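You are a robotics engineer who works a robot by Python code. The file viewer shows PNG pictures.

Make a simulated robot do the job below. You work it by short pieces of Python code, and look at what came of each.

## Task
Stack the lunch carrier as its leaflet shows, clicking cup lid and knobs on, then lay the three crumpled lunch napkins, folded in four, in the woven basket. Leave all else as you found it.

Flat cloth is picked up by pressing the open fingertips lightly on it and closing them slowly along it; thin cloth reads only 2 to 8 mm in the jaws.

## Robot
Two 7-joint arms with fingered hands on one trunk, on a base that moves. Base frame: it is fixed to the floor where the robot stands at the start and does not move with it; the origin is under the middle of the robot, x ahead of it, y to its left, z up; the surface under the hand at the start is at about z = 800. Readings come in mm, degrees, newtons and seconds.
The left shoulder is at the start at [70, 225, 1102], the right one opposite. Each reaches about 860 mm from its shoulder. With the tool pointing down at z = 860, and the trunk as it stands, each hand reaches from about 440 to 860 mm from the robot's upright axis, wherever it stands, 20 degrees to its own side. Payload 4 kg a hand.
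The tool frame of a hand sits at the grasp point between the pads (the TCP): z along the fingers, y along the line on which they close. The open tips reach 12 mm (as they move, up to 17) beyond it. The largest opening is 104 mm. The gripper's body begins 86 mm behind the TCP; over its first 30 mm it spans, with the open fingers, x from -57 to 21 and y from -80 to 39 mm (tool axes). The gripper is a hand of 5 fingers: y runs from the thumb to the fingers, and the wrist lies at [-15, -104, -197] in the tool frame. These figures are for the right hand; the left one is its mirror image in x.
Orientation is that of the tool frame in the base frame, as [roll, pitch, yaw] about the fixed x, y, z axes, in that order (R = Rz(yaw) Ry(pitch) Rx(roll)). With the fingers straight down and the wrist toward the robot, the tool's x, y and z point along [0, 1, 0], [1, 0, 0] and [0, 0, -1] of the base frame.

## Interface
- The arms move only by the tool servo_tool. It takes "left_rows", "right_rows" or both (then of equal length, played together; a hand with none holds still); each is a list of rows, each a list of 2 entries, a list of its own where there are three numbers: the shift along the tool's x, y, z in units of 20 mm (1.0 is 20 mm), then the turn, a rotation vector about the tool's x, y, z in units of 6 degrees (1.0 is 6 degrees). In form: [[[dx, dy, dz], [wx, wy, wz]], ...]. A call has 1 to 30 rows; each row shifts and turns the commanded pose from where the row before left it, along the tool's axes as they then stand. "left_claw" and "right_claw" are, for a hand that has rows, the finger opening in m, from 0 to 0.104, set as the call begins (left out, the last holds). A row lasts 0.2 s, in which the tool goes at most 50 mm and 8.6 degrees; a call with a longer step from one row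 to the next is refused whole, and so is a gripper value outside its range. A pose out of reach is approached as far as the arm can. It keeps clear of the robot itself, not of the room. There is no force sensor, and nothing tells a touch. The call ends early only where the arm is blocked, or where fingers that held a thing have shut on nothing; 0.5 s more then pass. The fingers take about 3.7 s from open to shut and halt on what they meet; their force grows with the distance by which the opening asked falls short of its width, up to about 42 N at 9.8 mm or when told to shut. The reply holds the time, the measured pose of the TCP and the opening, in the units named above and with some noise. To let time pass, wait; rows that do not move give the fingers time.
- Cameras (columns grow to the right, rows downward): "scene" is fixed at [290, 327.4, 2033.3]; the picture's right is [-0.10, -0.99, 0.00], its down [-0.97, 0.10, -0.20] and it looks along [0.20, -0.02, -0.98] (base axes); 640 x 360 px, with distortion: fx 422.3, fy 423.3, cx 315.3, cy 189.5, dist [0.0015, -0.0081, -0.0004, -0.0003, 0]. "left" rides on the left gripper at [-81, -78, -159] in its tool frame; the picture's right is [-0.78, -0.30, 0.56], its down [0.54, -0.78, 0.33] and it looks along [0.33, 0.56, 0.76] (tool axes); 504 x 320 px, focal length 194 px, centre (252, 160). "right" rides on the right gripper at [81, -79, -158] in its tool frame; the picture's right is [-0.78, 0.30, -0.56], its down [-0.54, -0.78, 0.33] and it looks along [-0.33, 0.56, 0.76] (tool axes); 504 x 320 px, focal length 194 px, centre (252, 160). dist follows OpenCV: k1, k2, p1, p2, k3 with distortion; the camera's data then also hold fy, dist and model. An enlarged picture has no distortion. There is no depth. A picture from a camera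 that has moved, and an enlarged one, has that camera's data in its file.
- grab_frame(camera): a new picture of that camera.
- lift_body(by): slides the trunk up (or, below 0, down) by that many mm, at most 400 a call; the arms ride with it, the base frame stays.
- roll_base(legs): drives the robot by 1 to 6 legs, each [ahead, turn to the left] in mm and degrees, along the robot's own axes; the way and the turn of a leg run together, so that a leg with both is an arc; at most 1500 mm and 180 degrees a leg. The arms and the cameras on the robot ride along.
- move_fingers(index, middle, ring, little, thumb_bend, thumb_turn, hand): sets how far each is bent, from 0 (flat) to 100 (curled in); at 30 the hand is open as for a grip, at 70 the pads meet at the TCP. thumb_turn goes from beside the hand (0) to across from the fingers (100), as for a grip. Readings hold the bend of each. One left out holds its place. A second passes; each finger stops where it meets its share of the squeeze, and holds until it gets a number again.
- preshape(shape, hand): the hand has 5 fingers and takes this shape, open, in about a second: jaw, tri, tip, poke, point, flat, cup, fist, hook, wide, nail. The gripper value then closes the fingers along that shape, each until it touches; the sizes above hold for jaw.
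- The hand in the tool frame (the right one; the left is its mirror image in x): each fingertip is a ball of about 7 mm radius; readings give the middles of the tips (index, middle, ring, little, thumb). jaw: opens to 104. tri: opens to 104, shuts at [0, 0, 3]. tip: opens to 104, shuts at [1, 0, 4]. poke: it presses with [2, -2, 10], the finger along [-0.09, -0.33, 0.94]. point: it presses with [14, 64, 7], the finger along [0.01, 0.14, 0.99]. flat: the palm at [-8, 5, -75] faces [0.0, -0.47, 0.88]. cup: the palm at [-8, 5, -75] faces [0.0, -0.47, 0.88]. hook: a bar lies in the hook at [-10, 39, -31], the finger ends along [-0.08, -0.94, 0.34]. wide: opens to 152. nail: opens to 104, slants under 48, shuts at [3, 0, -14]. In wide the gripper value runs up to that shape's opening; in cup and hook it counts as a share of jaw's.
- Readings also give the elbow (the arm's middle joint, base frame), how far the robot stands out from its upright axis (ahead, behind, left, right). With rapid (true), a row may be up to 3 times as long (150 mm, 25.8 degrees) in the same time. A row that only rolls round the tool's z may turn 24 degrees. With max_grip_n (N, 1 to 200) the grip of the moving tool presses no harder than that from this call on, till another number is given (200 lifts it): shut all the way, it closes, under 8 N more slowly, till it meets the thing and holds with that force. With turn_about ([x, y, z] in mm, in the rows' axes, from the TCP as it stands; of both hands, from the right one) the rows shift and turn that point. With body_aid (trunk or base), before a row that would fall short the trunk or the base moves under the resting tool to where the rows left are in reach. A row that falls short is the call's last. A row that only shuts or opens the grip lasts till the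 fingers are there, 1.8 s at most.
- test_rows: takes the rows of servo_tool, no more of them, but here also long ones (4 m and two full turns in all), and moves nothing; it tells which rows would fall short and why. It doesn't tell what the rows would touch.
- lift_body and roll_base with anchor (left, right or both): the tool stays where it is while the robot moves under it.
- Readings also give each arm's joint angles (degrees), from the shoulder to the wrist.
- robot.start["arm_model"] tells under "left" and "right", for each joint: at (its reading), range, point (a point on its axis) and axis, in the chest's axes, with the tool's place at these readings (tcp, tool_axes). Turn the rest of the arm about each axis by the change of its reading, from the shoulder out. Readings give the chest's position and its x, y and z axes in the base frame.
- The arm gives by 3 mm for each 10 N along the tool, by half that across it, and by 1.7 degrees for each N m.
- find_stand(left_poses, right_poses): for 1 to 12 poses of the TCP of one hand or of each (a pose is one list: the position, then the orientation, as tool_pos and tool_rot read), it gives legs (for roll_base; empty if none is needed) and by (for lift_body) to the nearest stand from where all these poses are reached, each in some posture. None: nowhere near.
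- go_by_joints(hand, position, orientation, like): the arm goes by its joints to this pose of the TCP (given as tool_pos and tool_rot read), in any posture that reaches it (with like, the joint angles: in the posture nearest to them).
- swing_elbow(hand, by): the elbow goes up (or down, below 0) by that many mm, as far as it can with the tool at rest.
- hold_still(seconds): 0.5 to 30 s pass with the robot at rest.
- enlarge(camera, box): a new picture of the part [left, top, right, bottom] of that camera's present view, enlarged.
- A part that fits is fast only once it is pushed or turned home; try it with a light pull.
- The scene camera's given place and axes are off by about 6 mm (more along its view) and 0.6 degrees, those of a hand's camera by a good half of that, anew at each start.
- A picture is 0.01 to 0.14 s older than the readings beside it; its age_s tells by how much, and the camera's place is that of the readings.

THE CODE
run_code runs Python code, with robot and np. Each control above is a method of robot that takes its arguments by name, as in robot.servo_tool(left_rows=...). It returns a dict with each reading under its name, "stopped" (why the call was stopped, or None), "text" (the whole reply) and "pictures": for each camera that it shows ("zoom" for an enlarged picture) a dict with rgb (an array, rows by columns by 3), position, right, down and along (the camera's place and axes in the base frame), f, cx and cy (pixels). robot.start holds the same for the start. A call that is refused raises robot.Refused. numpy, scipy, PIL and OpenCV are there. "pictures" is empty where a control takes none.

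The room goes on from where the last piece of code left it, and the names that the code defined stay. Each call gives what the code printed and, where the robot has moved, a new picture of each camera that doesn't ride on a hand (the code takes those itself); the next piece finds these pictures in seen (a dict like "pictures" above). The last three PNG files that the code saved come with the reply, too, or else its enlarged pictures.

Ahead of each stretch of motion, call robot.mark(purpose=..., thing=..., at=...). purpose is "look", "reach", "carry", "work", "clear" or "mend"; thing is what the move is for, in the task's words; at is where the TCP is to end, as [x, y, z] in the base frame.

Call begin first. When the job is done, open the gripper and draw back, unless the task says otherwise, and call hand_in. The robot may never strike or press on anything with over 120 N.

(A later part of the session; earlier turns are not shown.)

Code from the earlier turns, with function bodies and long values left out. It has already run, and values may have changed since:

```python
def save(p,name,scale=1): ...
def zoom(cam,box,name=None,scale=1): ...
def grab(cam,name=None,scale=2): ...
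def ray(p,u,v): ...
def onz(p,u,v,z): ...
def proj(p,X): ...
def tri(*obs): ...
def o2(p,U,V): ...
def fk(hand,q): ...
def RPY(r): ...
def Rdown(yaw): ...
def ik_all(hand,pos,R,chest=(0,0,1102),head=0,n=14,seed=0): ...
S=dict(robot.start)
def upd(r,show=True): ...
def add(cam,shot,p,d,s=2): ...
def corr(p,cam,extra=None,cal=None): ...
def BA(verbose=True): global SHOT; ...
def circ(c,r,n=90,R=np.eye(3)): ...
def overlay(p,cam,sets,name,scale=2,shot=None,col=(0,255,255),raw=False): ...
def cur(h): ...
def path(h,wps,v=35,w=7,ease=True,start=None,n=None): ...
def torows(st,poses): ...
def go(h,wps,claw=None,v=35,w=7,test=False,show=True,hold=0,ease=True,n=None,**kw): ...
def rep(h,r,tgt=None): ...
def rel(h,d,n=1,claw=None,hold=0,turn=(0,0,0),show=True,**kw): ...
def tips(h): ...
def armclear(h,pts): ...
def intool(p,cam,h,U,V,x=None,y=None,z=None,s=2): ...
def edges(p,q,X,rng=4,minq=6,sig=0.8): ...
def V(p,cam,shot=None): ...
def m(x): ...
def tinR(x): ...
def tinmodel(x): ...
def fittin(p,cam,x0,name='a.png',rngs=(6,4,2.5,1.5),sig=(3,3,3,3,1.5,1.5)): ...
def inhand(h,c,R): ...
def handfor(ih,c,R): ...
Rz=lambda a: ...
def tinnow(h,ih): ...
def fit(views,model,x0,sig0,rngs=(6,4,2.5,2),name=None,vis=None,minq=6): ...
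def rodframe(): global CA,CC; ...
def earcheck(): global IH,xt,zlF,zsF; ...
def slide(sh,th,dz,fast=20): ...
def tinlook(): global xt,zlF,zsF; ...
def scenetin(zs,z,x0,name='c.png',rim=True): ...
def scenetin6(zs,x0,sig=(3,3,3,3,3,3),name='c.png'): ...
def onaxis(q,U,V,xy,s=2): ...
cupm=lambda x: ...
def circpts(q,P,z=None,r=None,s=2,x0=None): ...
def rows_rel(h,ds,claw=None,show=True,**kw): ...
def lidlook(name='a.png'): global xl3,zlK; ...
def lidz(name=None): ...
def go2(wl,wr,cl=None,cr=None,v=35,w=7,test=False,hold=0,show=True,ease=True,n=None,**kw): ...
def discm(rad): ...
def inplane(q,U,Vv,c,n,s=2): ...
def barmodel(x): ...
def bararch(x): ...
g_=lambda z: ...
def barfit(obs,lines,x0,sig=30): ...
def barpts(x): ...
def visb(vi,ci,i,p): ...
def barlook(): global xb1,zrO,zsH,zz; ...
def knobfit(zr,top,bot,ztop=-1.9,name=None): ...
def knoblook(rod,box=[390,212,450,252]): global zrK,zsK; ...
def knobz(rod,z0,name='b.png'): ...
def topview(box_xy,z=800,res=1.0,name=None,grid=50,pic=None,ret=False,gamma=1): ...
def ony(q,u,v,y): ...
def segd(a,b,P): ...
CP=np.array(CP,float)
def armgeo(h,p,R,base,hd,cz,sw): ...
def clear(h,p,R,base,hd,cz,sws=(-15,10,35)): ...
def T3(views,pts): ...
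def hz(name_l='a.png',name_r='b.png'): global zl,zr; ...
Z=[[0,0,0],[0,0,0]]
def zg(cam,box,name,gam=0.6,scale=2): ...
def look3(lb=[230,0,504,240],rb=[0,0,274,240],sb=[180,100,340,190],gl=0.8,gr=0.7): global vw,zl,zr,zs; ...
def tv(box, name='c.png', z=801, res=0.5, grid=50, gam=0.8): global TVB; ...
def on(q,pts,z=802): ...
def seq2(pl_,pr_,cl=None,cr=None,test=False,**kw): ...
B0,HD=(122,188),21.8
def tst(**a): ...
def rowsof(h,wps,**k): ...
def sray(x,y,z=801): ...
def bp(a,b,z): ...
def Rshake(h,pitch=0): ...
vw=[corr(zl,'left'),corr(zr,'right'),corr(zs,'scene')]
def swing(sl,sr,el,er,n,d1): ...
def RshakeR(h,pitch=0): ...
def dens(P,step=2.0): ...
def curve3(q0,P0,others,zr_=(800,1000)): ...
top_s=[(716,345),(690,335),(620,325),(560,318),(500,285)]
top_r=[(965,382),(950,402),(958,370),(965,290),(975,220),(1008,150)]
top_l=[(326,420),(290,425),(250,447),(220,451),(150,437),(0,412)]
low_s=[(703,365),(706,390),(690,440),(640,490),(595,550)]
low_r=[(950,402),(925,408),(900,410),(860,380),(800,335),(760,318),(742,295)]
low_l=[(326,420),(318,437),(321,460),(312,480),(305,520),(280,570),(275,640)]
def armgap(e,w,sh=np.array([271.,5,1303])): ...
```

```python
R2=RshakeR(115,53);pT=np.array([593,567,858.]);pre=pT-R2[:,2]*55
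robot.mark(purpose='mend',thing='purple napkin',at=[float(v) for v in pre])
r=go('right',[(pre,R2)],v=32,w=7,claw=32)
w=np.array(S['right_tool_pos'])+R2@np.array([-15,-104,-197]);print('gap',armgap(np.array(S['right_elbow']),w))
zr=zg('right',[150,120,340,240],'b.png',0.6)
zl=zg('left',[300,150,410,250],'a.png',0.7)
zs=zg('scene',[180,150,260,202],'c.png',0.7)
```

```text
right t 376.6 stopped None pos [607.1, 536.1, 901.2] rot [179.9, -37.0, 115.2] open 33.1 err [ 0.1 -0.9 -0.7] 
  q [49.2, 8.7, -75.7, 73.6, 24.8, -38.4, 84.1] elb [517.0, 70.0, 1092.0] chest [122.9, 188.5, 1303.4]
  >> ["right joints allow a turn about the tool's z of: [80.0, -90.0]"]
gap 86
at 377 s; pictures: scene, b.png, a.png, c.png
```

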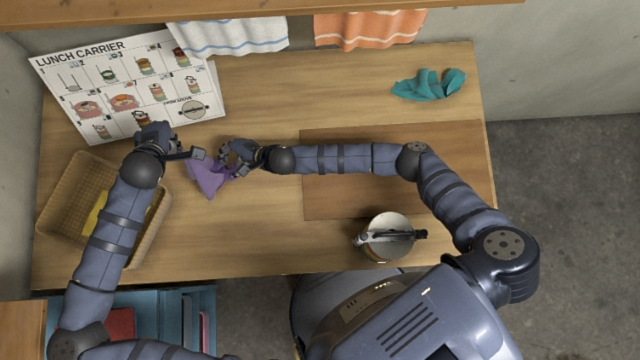

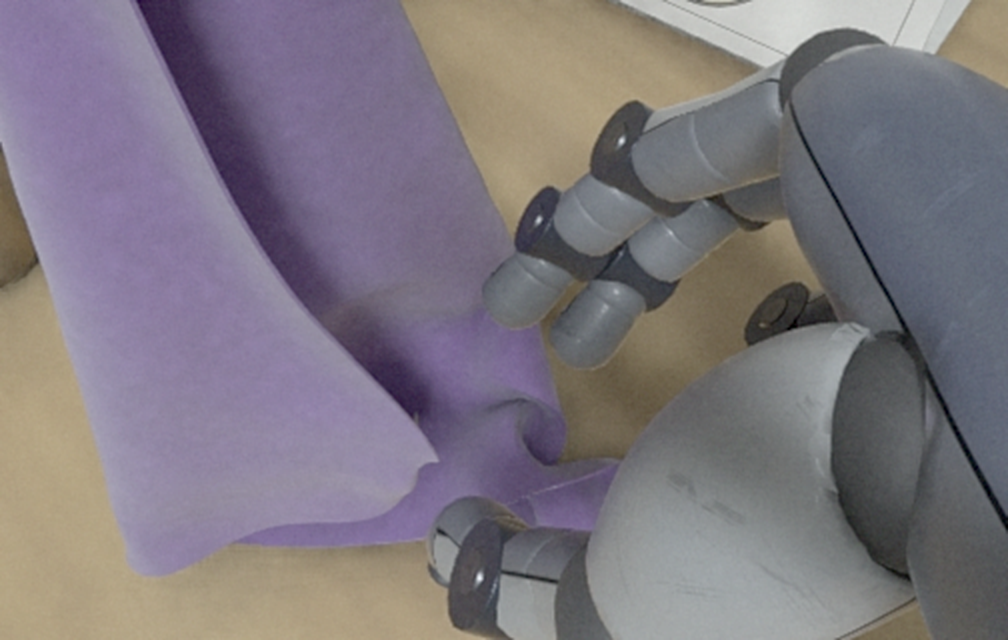

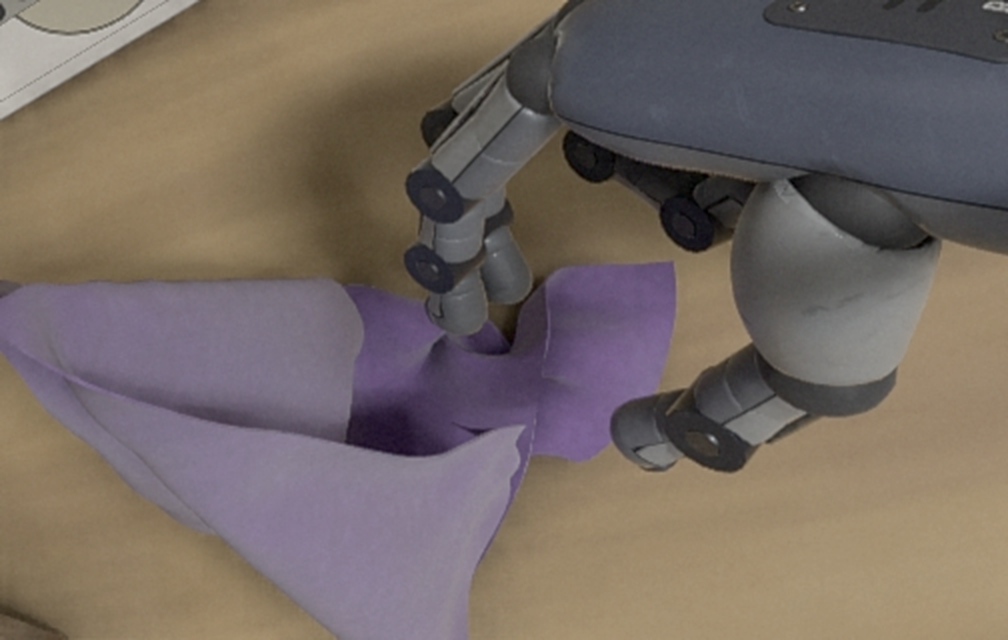

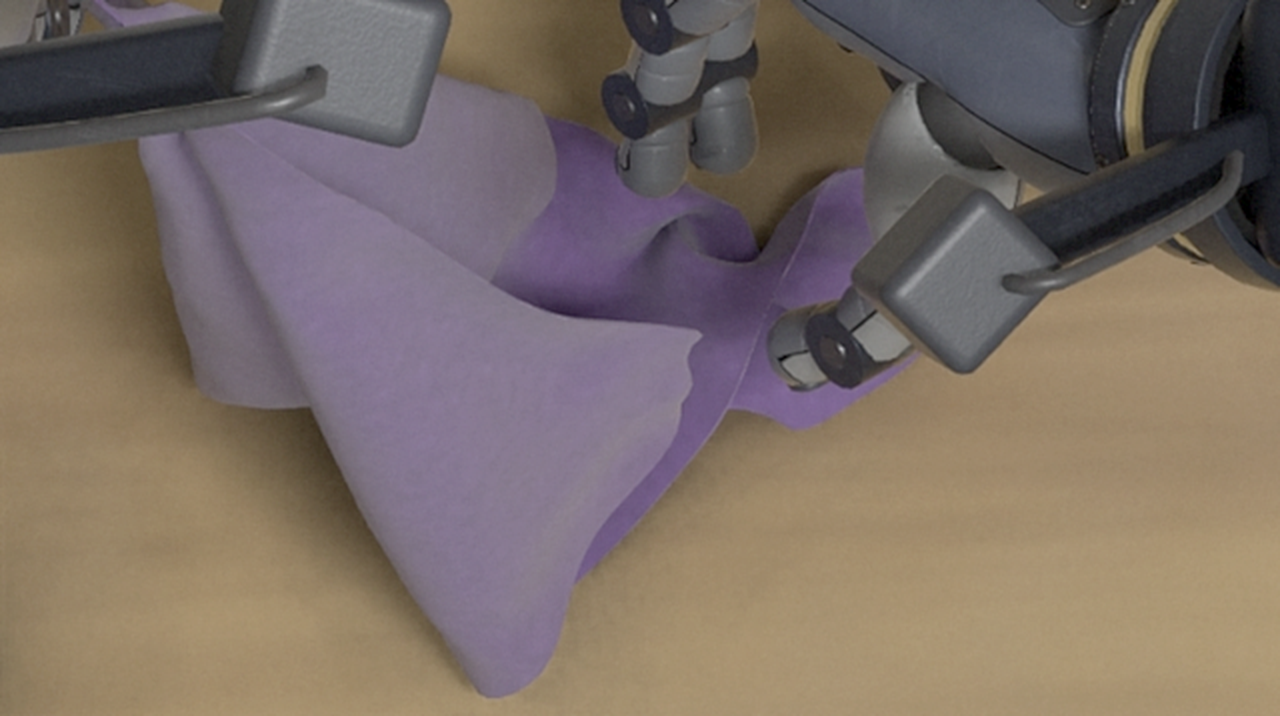

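```python
vw=[corr(zl,'left'),corr(zr,'right'),corr(zs,'scene')]
pR=cur('right')[0]
for n,p in dict(tip=[(526,425),(438,462),(702,334)],w1=[(517,440),(418,470),(688,355)],w2=[(519,462),(414,487),(692,385)],w3=[(505,490),(385,512),(680,410)]).items():
    X,e_=T3(vw,p);print(n,X,e_,np.round(R2.T@(X-pR),1))
top_s=[(660,325),(610,321),(560,314),(500,283)]
for x in curve3(vw[2],top_s,[(vw[0],[(526,425),(490,430),(450,450),(420,457),(350,442),(200,420)]),(vw[1],[(438,462),(415,420),(360,365),(300,305),(250,230),(190,120)])]):print('top',x,np.round(R2.T@(np.array(x[0])-pR),1))
```

```text
tip [596.  552.9 870.2] [0.69, 0.65, 0.56] [-2.7 -3.  36.7]
w1 [593.4 557.1 864.2] [0.97, 0.89, 0.45] [-2.4 -3.5 44.5]
w2 [590.7 559.5 852. ] [0.52, 1.1, 1.04] [-7.1 -5.  56.2]
w3 [586.3 565.6 839.6] [2.0, 1.04, 2.41] [-8.7 -6.4 70.6]
top ([596.6, 559.3, 877.5], 0.6) [ 6.1  0.3 34.3]
top ([593.3, 565.3, 897.0], 0.7) [23.3 -0.2 22.8]
top ([588.2, 569.1, 925.0], 4.9) [44.6 -3.2  3.8]
top ([584.3, 571.1, 966.0], 3.5) [ 72.   -5.9 -26.9]
at 377 s; pictures: none, as the robot has not moved
```

```python
pT=pR+R2@np.array([8,-3,48]);print(pT)
robot.mark(purpose='mend',thing='purple napkin',at=[float(v) for v in pT])
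r=go('right',[(pT,R2)],v=14)
zr=zg('right',[163,150,289,230],'c.png',0.6)
r=robot.servo_tool(right_rows=[Z]*4,right_claw=0.0,max_grip_n=16);upd(r)
print(S['right_fingertips'])
zr=zg('right',[163,150,289,230],'b.png',0.6)
zl=zg('left',[300,150,410,250],'a.png',0.7)
```

```text
[589.5 566.8 867.7]
right t 377.8 stopped None pos [590.0, 567.3, 868.8] rot [179.7, -37.0, 115.2] open 33.1 err [0.5 0.5 1.1] 
  q [46.7, 1.4, -75.7, 63.6, 20.6, -34.5, 84.5] elb [493.0, 105.0, 1080.0] chest [122.8, 188.8, 1303.4]
  >> ["right joints allow a turn about the tool's z of: [50.0, -70.0]"]
stopped None t 380.6
left [610.2, 618.5, 1099.3] [-179.8, 0.4, 98.0] open 0.0 q [86.6, 52.0, -86.5, 99.0, 66.2, -60.8, 38.9] elb [216.0, 734.0, 1291.0]
right [590.1, 567.2, 868.6] [179.8, -37.0, 115.1] open 0.0 q [46.6, 1.4, -75.7, 63.6, 20.5, -34.5, 84.5] elb [493.1, 106.0, 1080.0]
[[9.6, -1.0, 2.4], [-9.3, 2.7, 5.8], [-23.9, -7.4, -63.8], [-36.9, -5.8, -70.2], [0.0, -5.9, 1.9]]
at 381 s; pictures: scene, c.png, b.png, a.png
```

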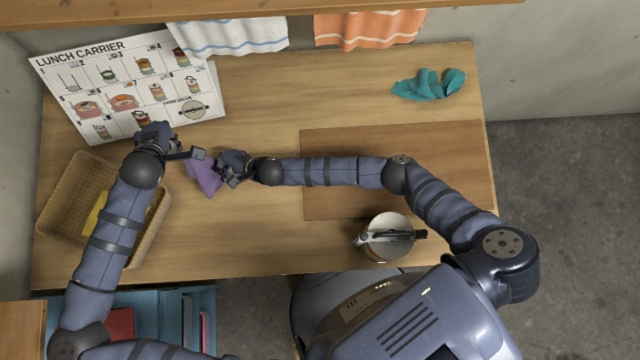

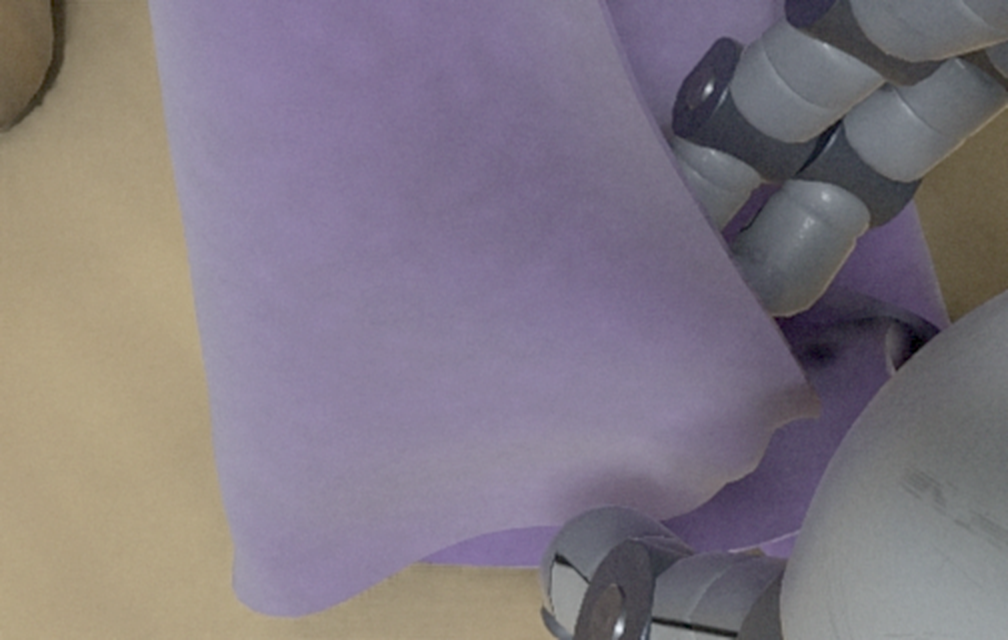

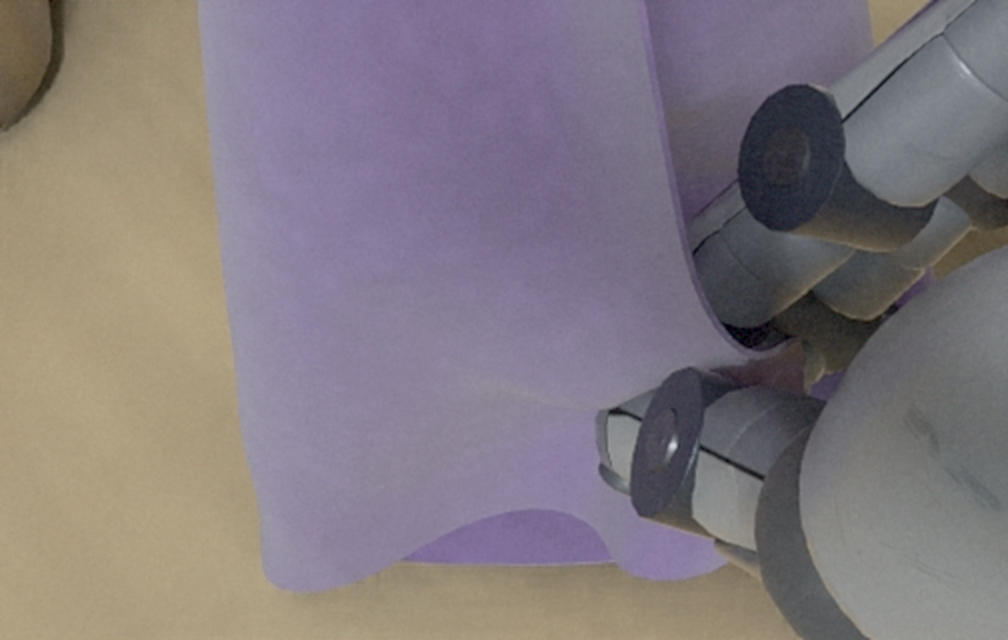

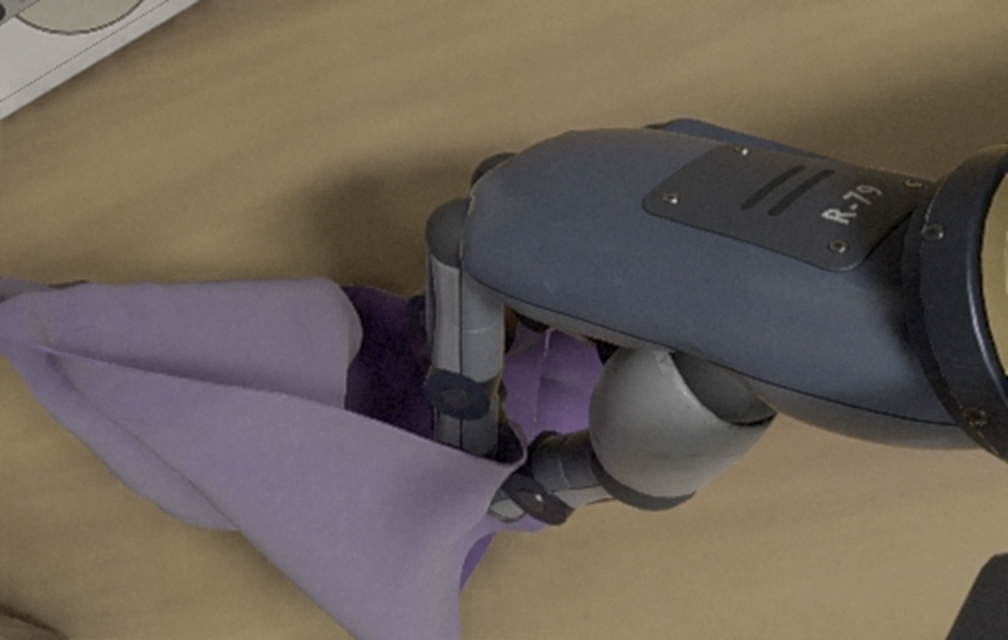

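```python
sl,sr=cur('left'),cur('right')
PL,PR=swing(sl,sr,((610,630,1100),Rdown(95)),((610,399,1100),Rdown(112)),14,231)
# keep the left hand nearly at rest: shift both so that it only slides 12 mm
n=len(PL);off=[sl[0]+np.array([0,12,1])*(i+1)/n-PL[i][0] for i in range(n)]
PL=[(p+o,R) for (p,R),o in zip(PL,off)];PR=[(p+o,R) for (p,R),o in zip(PR,off)]
print([np.round(p).tolist() for p,_ in PR[::3]])
seq2(PL,PR,test=True)
robot.mark(purpose='mend',thing='purple napkin',at=[610,399,1100])
r=seq2(PL+[PL[-1]]*2,PR+[PR[-1]]*2)
look3([230,0,504,300],[0,0,274,300],[170,100,348,200],0.7,0.7)
```

```text
[[591.0, 557.0, 875.0], [593.0, 511.0, 907.0], [598.0, 456.0, 965.0], [605.0, 417.0, 1035.0], [609.0, 402.0, 1088.0]]
every row is in reach
left fingertips at the last pose, as now bent (base frame): [[612.0, 621.0, 1097.0], [608.0, 640.0, 1098.0], [604.0, 655.0, 1167.0], [602.0, 667.0, 1172.0], [605.0, 630.0, 1098.0]]
right fingertips at the last pose, as now bent (base frame): [[605.0, 409.0, 1098.0], [615.0, 392.0, 1096.0], [613.0, 375.0, 1165.0], [618.0, 364.0, 1171.0], [604.0, 398.0, 1098.0]]
stopped None t 384.0
left [610.2, 630.9, 1100.7] [180.0, -0.4, 95.0] open 0.0 q [86.5, 53.0, -86.0, 97.4, 68.7, -59.3, 32.7] elb [211.0, 736.0, 1291.0]
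right [609.7, 399.5, 1101.0] [-179.8, 0.3, 111.9] open 0.0 q [74.5, 15.7, -73.6, 104.7, 41.0, -99.4, 76.8] elb [588.0, 55.0, 1222.0]
at 385 s; pictures: scene, a.png, b.png, c.png
```

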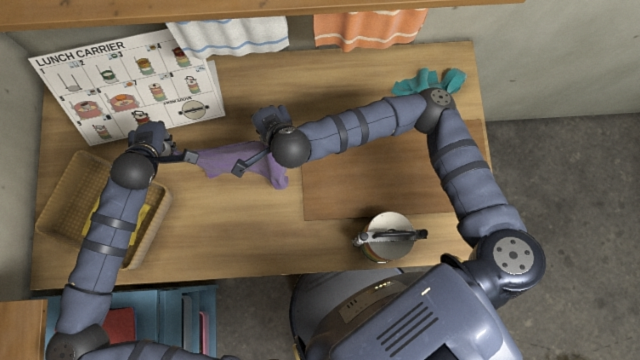

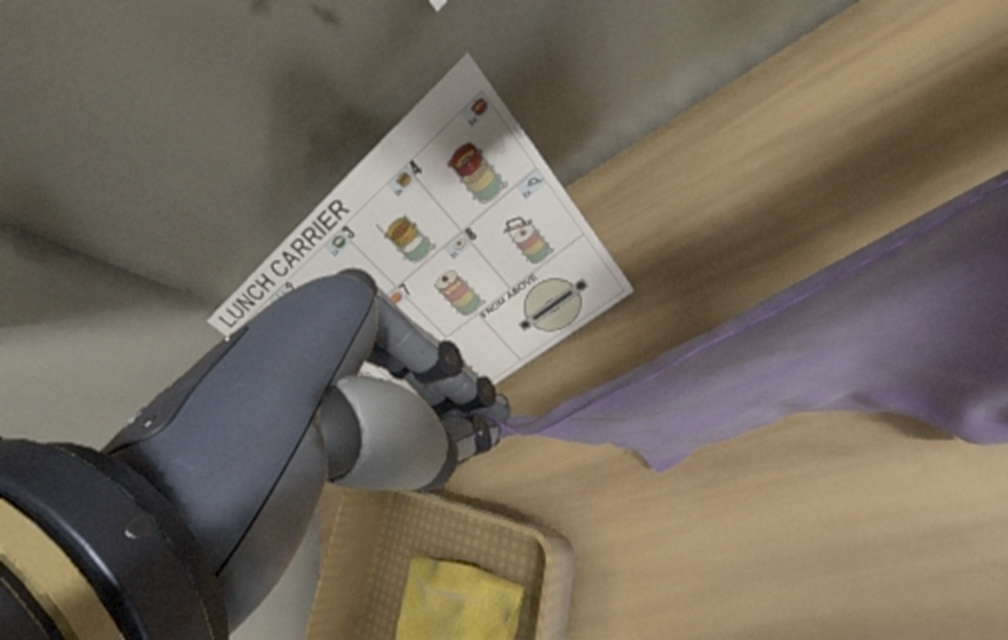

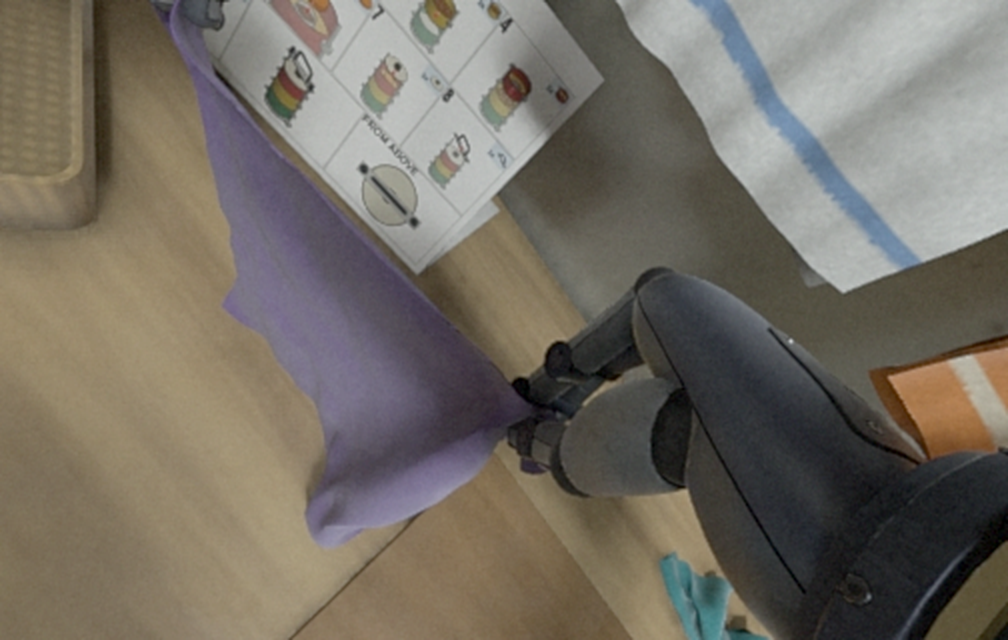

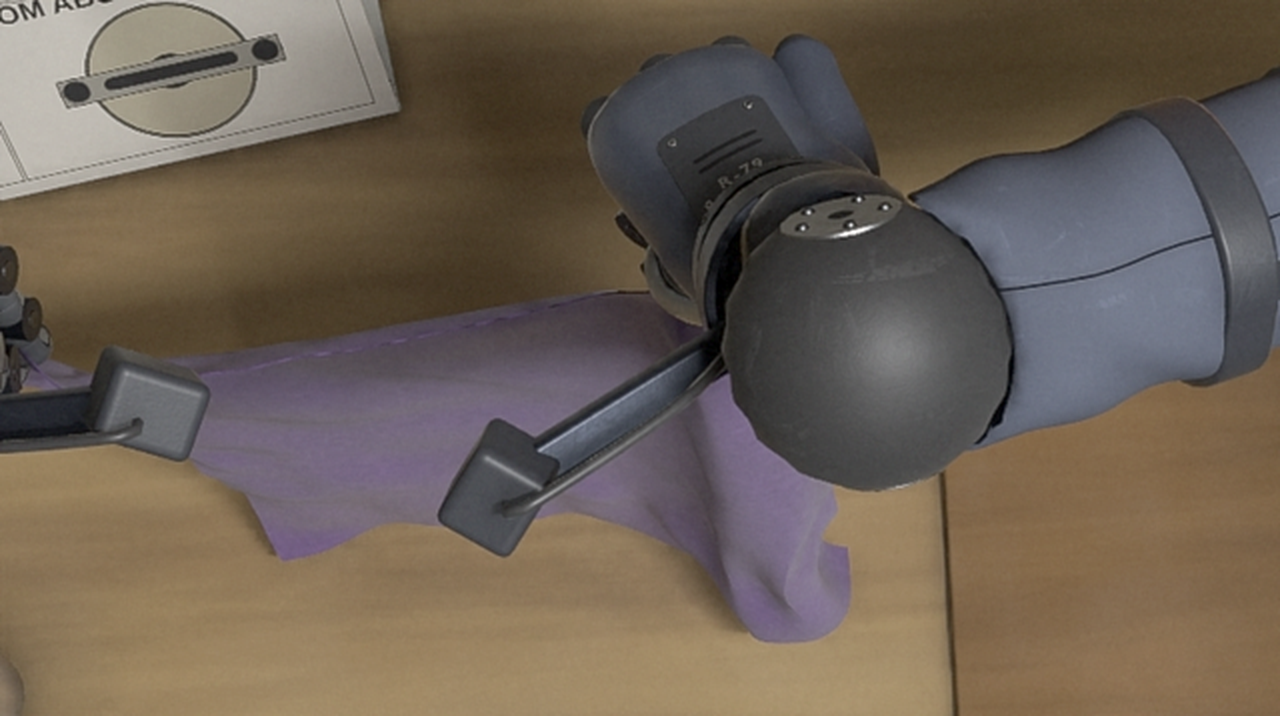

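```python
print('LB',T3(vw,[(658,470),(222,305),(283,560)]),'mid',T3(vw,[(810,412),(315,410),(560,513)]))
zr=zg('right',[80,190,200,275],'b.png',0.7)
zs=zg('scene',[255,160,310,200],'c.png',0.7)
zl=zg('left',[400,130,504,230],'a.png',0.7)
```

```text
LB (array([605. , 609.1, 816.1]), [0.66, 1.22, 1.78]) mid (array([599.4, 483.3, 860.9]), [3.13, 4.61, 4.2])
at 386 s; pictures: b.png, c.png, a.png
```

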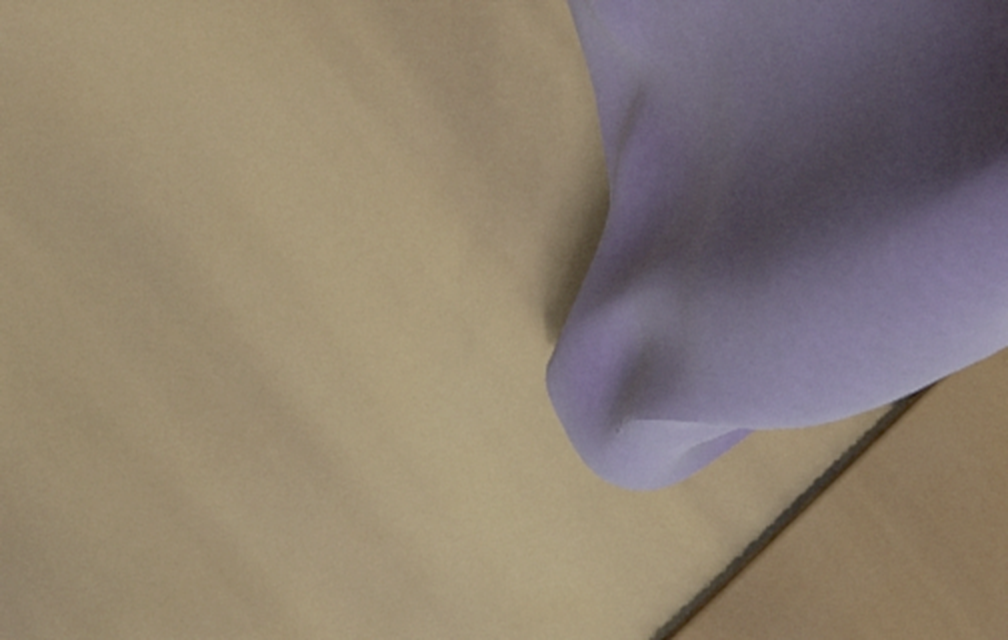

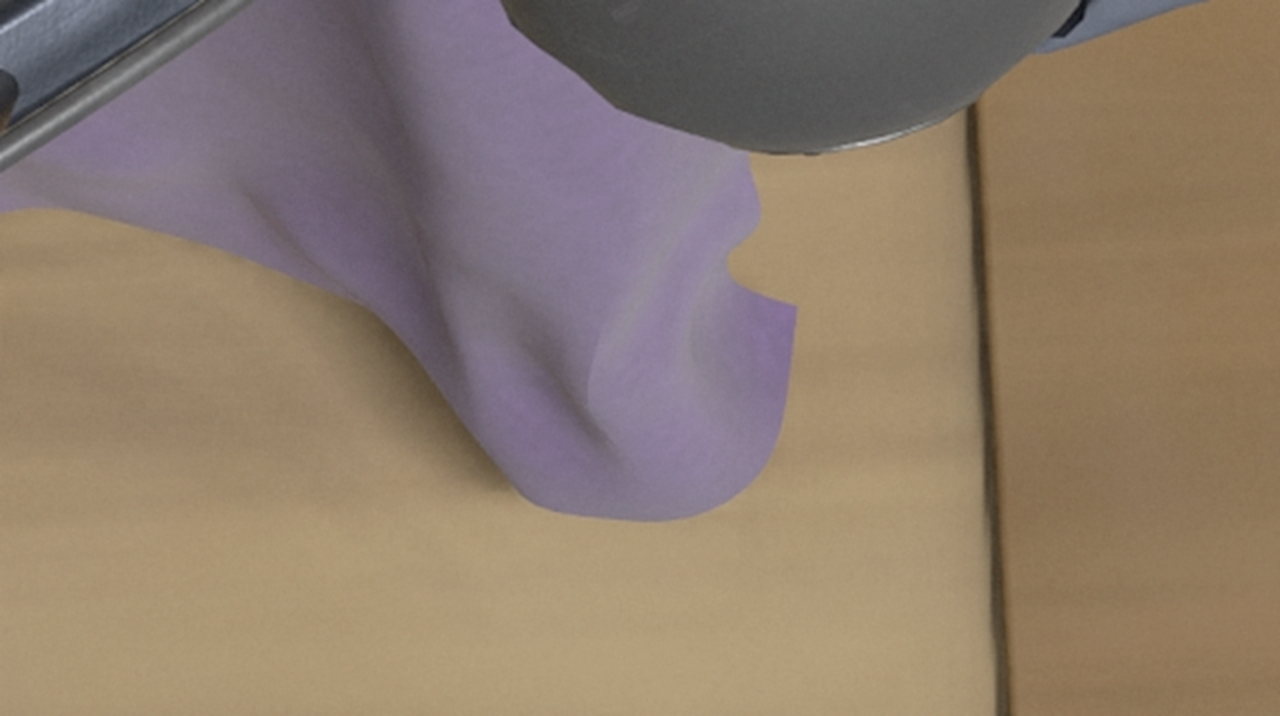

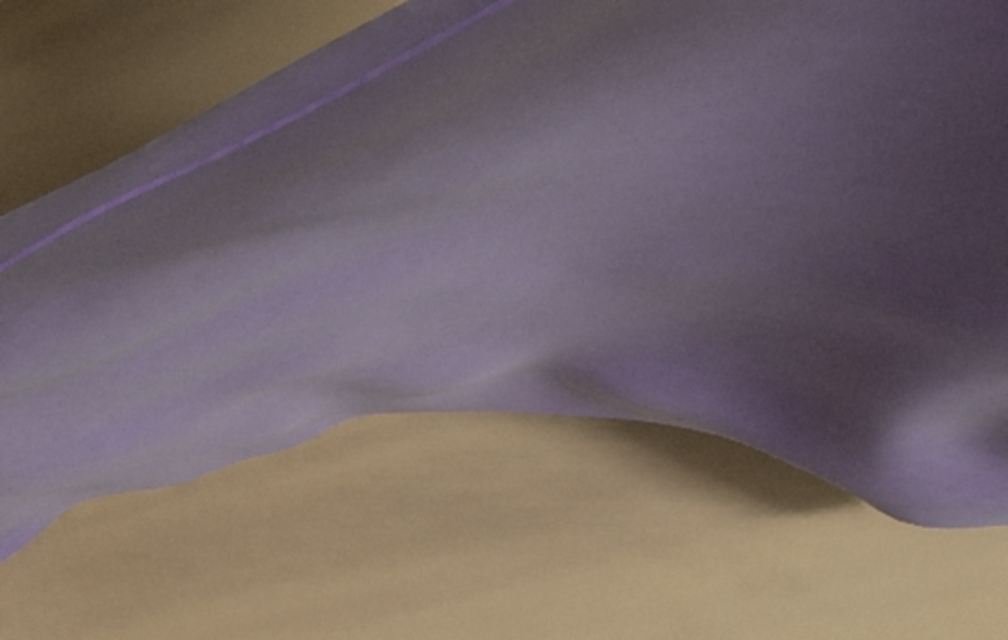

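```python
robot.mark(purpose='work',thing='purple napkin',at=[750,630,962])
prof=[(550,1106),(524,1102),(530,1084),(580,1036),(660,990),(750,962)]
wl=[((x,631,z),95) for x,z in prof];wr=[((x,398,z),112) for x,z in prof]
go2(wl,wr,test=True,v=24)
r=go2(wl,wr,v=24)
pl=grab('left','a.png');pr=grab('right','b.png')
tv([480,800,300,710],'c.png',res=0.4,gam=0.65)
```

```text
every row is in reach
left fingertips at the last pose, as now bent (base frame): [[752.0, 621.0, 958.0], [748.0, 640.0, 959.0], [744.0, 655.0, 1028.0], [742.0, 667.0, 1033.0], [745.0, 629.0, 959.0]]
right fingertips at the last pose, as now bent (base frame): [[746.0, 409.0, 959.0], [753.0, 390.0, 958.0], [755.0, 373.0, 1027.0], [758.0, 362.0, 1032.0], [745.0, 398.0, 959.0]]
left t 390.1 stopped None pos [749.6, 630.2, 961.8] rot [-180.0, 0.3, 95.0] open 0.0 err [-0.4 -0.8 -0.2] 
  q [75.2, 24.0, -87.8, 49.8, 73.8, -42.0, 14.1] elb [340.0, 642.0, 1224.0] chest [123.2, 188.3, 1302.6]
  >> ["left joints allow a turn about the tool's z of: [30.0, -70.0]", "right joints allow a turn about the tool's z of: [70.0, -90.0]"]
right t 390.1 stopped None pos [749.9, 398.5, 961.7] rot [180.0, -0.4, 111.9] open 0.0 err [-0.1  0.5 -0.3] 
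  q [72.5, 17.0, -88.4, 74.2, 40.6, -64.4, 68.0] elb [585.0, 46.0, 1207.0] chest [123.2, 188.3, 1302.6]
  >> ["left joints allow a turn about the tool's z of: [30.0, -70.0]", "right joints allow a turn about the tool's z of: [70.0, -90.0]"]
tv: x=800-0.4*row, y=710-0.4*col
at 390 s; pictures: scene, a.png, b.png, c.png
```

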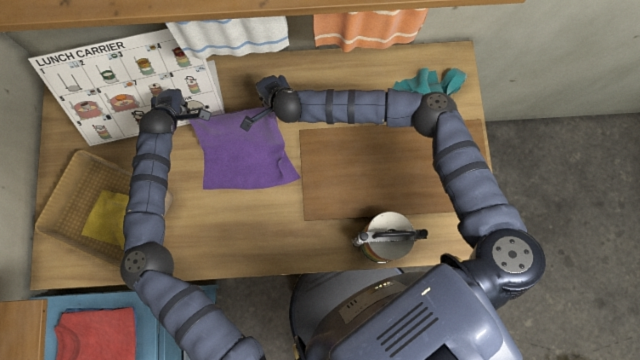

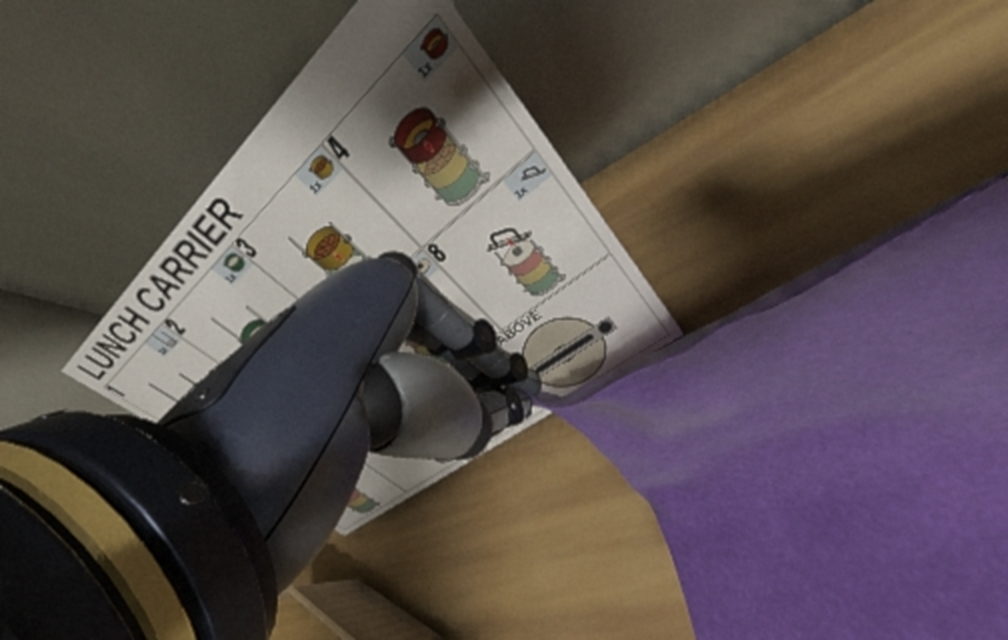

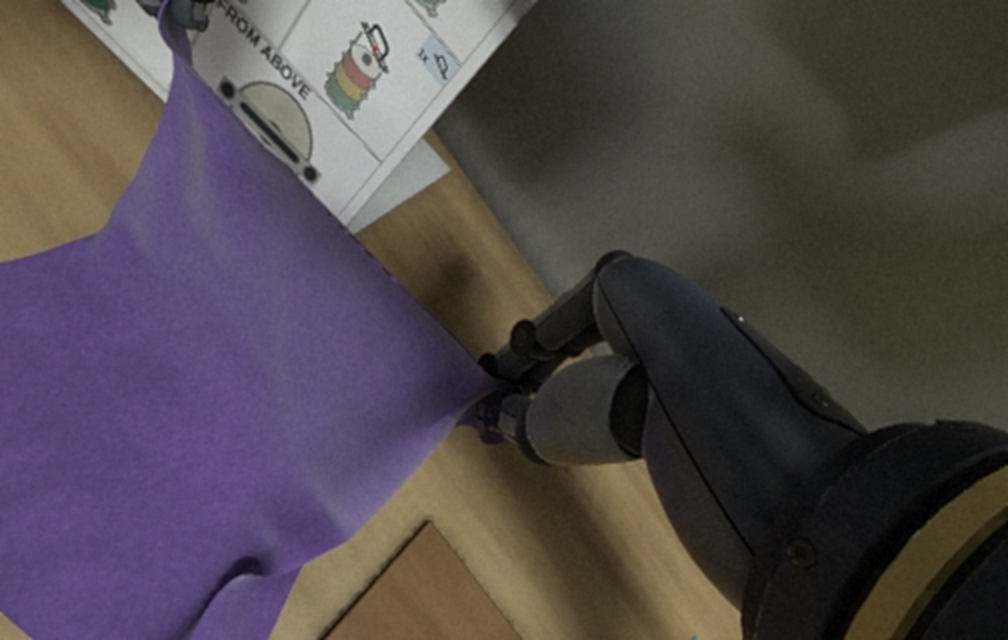

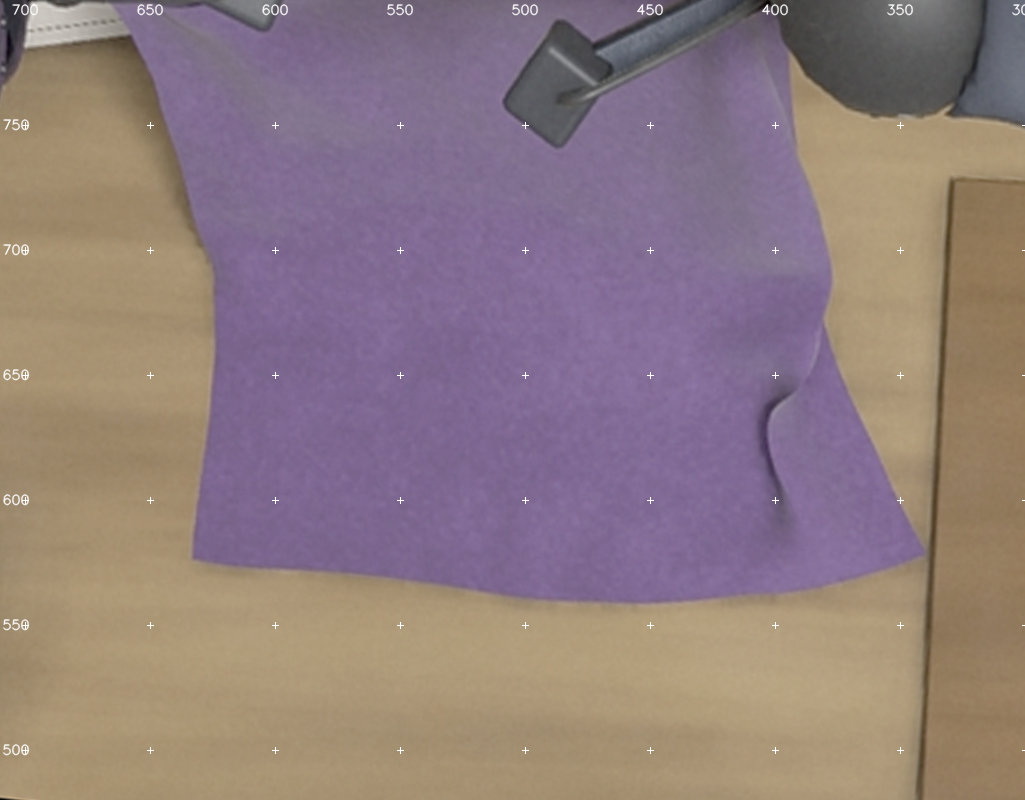

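```python
zr=zg('right',[205,170,289,235],'b.png',0.45)
zs=zg('scene',[245,70,325,135],'c.png',0.6)
zl=zg('left',[420,40,504,140],'a.png',0.6)
```

```text
at 390 s; pictures: b.png, c.png, a.png
```

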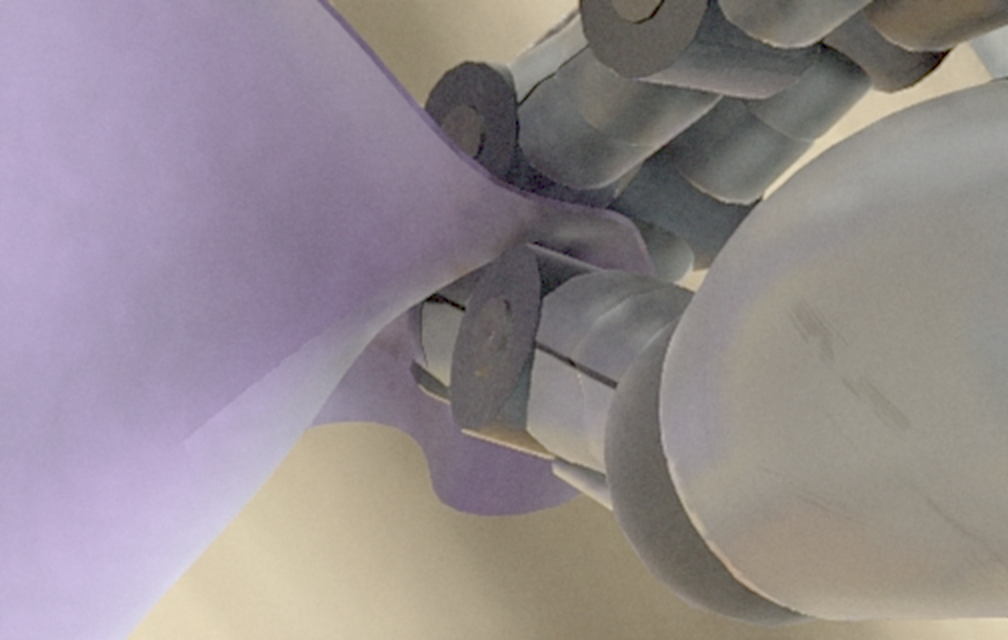

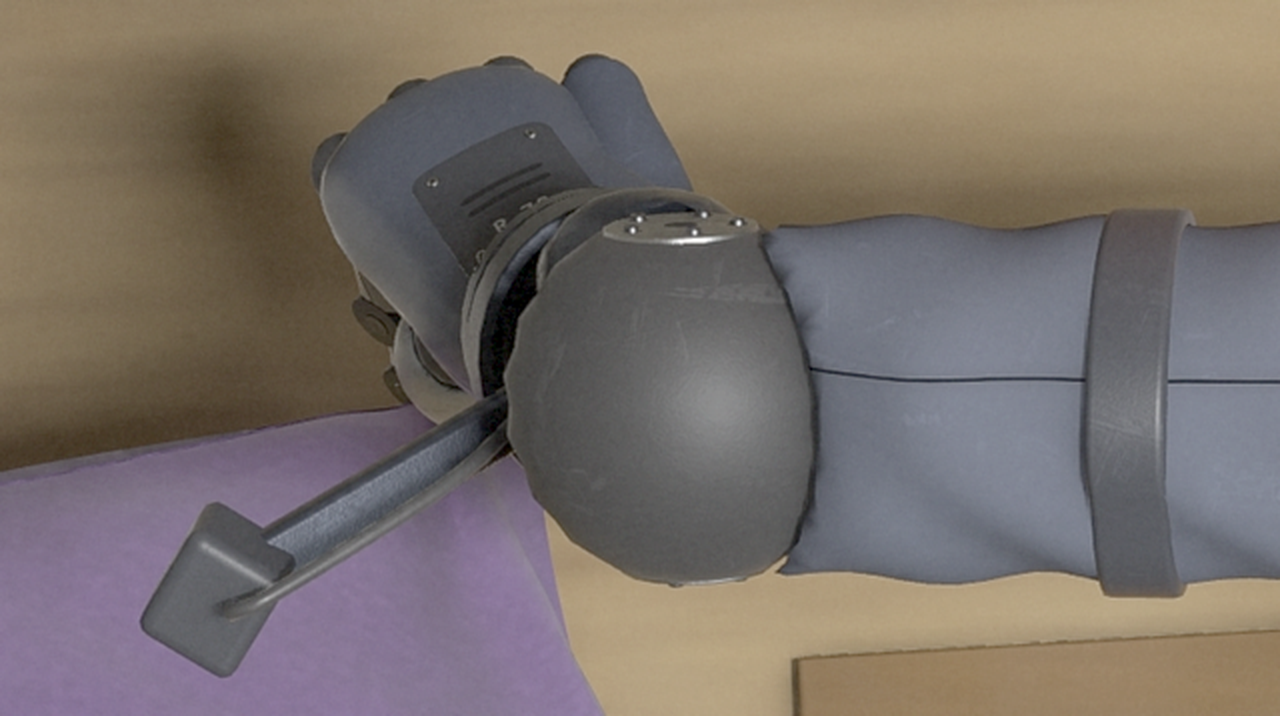

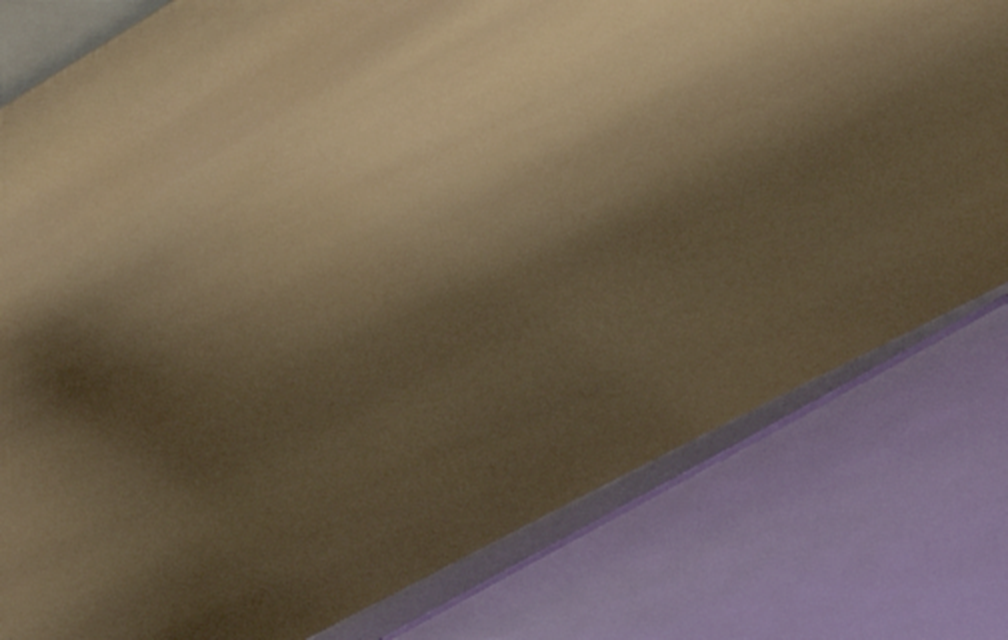

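```python
robot.mark(purpose='work',thing='purple napkin',at=[750,368,962])
r=robot.servo_tool(right_rows=[Z]+rowsof('right',[((750,383,962),108)],v=5,ease=False),max_grip_n=1.5);upd(r)
print(S['right_fingertips'],S['left_fingertips'])
zr=zg('right',[205,170,289,235],'b.png',0.45)
zl=zg('left',[225,170,309,235],'a.png',0.6)
tv([480,800,300,710],'c.png',res=0.4,gam=0.65)
```

```text
stopped None t 391.9
left [749.6, 629.9, 961.8] [179.9, 0.3, 95.0] open 0.0 q [75.2, 24.0, -87.9, 49.9, 73.7, -41.9, 14.3] elb [340.0, 642.0, 1224.0]
right [749.4, 383.7, 962.6] [-180.0, 0.1, 108.1] open 0.0 q [72.2, 18.5, -88.1, 76.6, 39.2, -67.7, 71.9] elb [585.0, 38.0, 1206.0]
[[10.0, 2.0, 3.5], [-9.0, 0.1, 4.4], [-23.8, -6.5, -59.2], [-36.9, -8.2, -66.7], [0.8, -6.9, 2.6]] [[-10.2, 0.6, 3.2], [8.8, -1.1, 3.3], [24.8, -3.6, -66.1], [36.4, -5.3, -70.7], [-1.2, -5.2, 3.1]]
tv: x=800-0.4*row, y=710-0.4*col
at 392 s; pictures: scene, b.png, a.png, c.png
```

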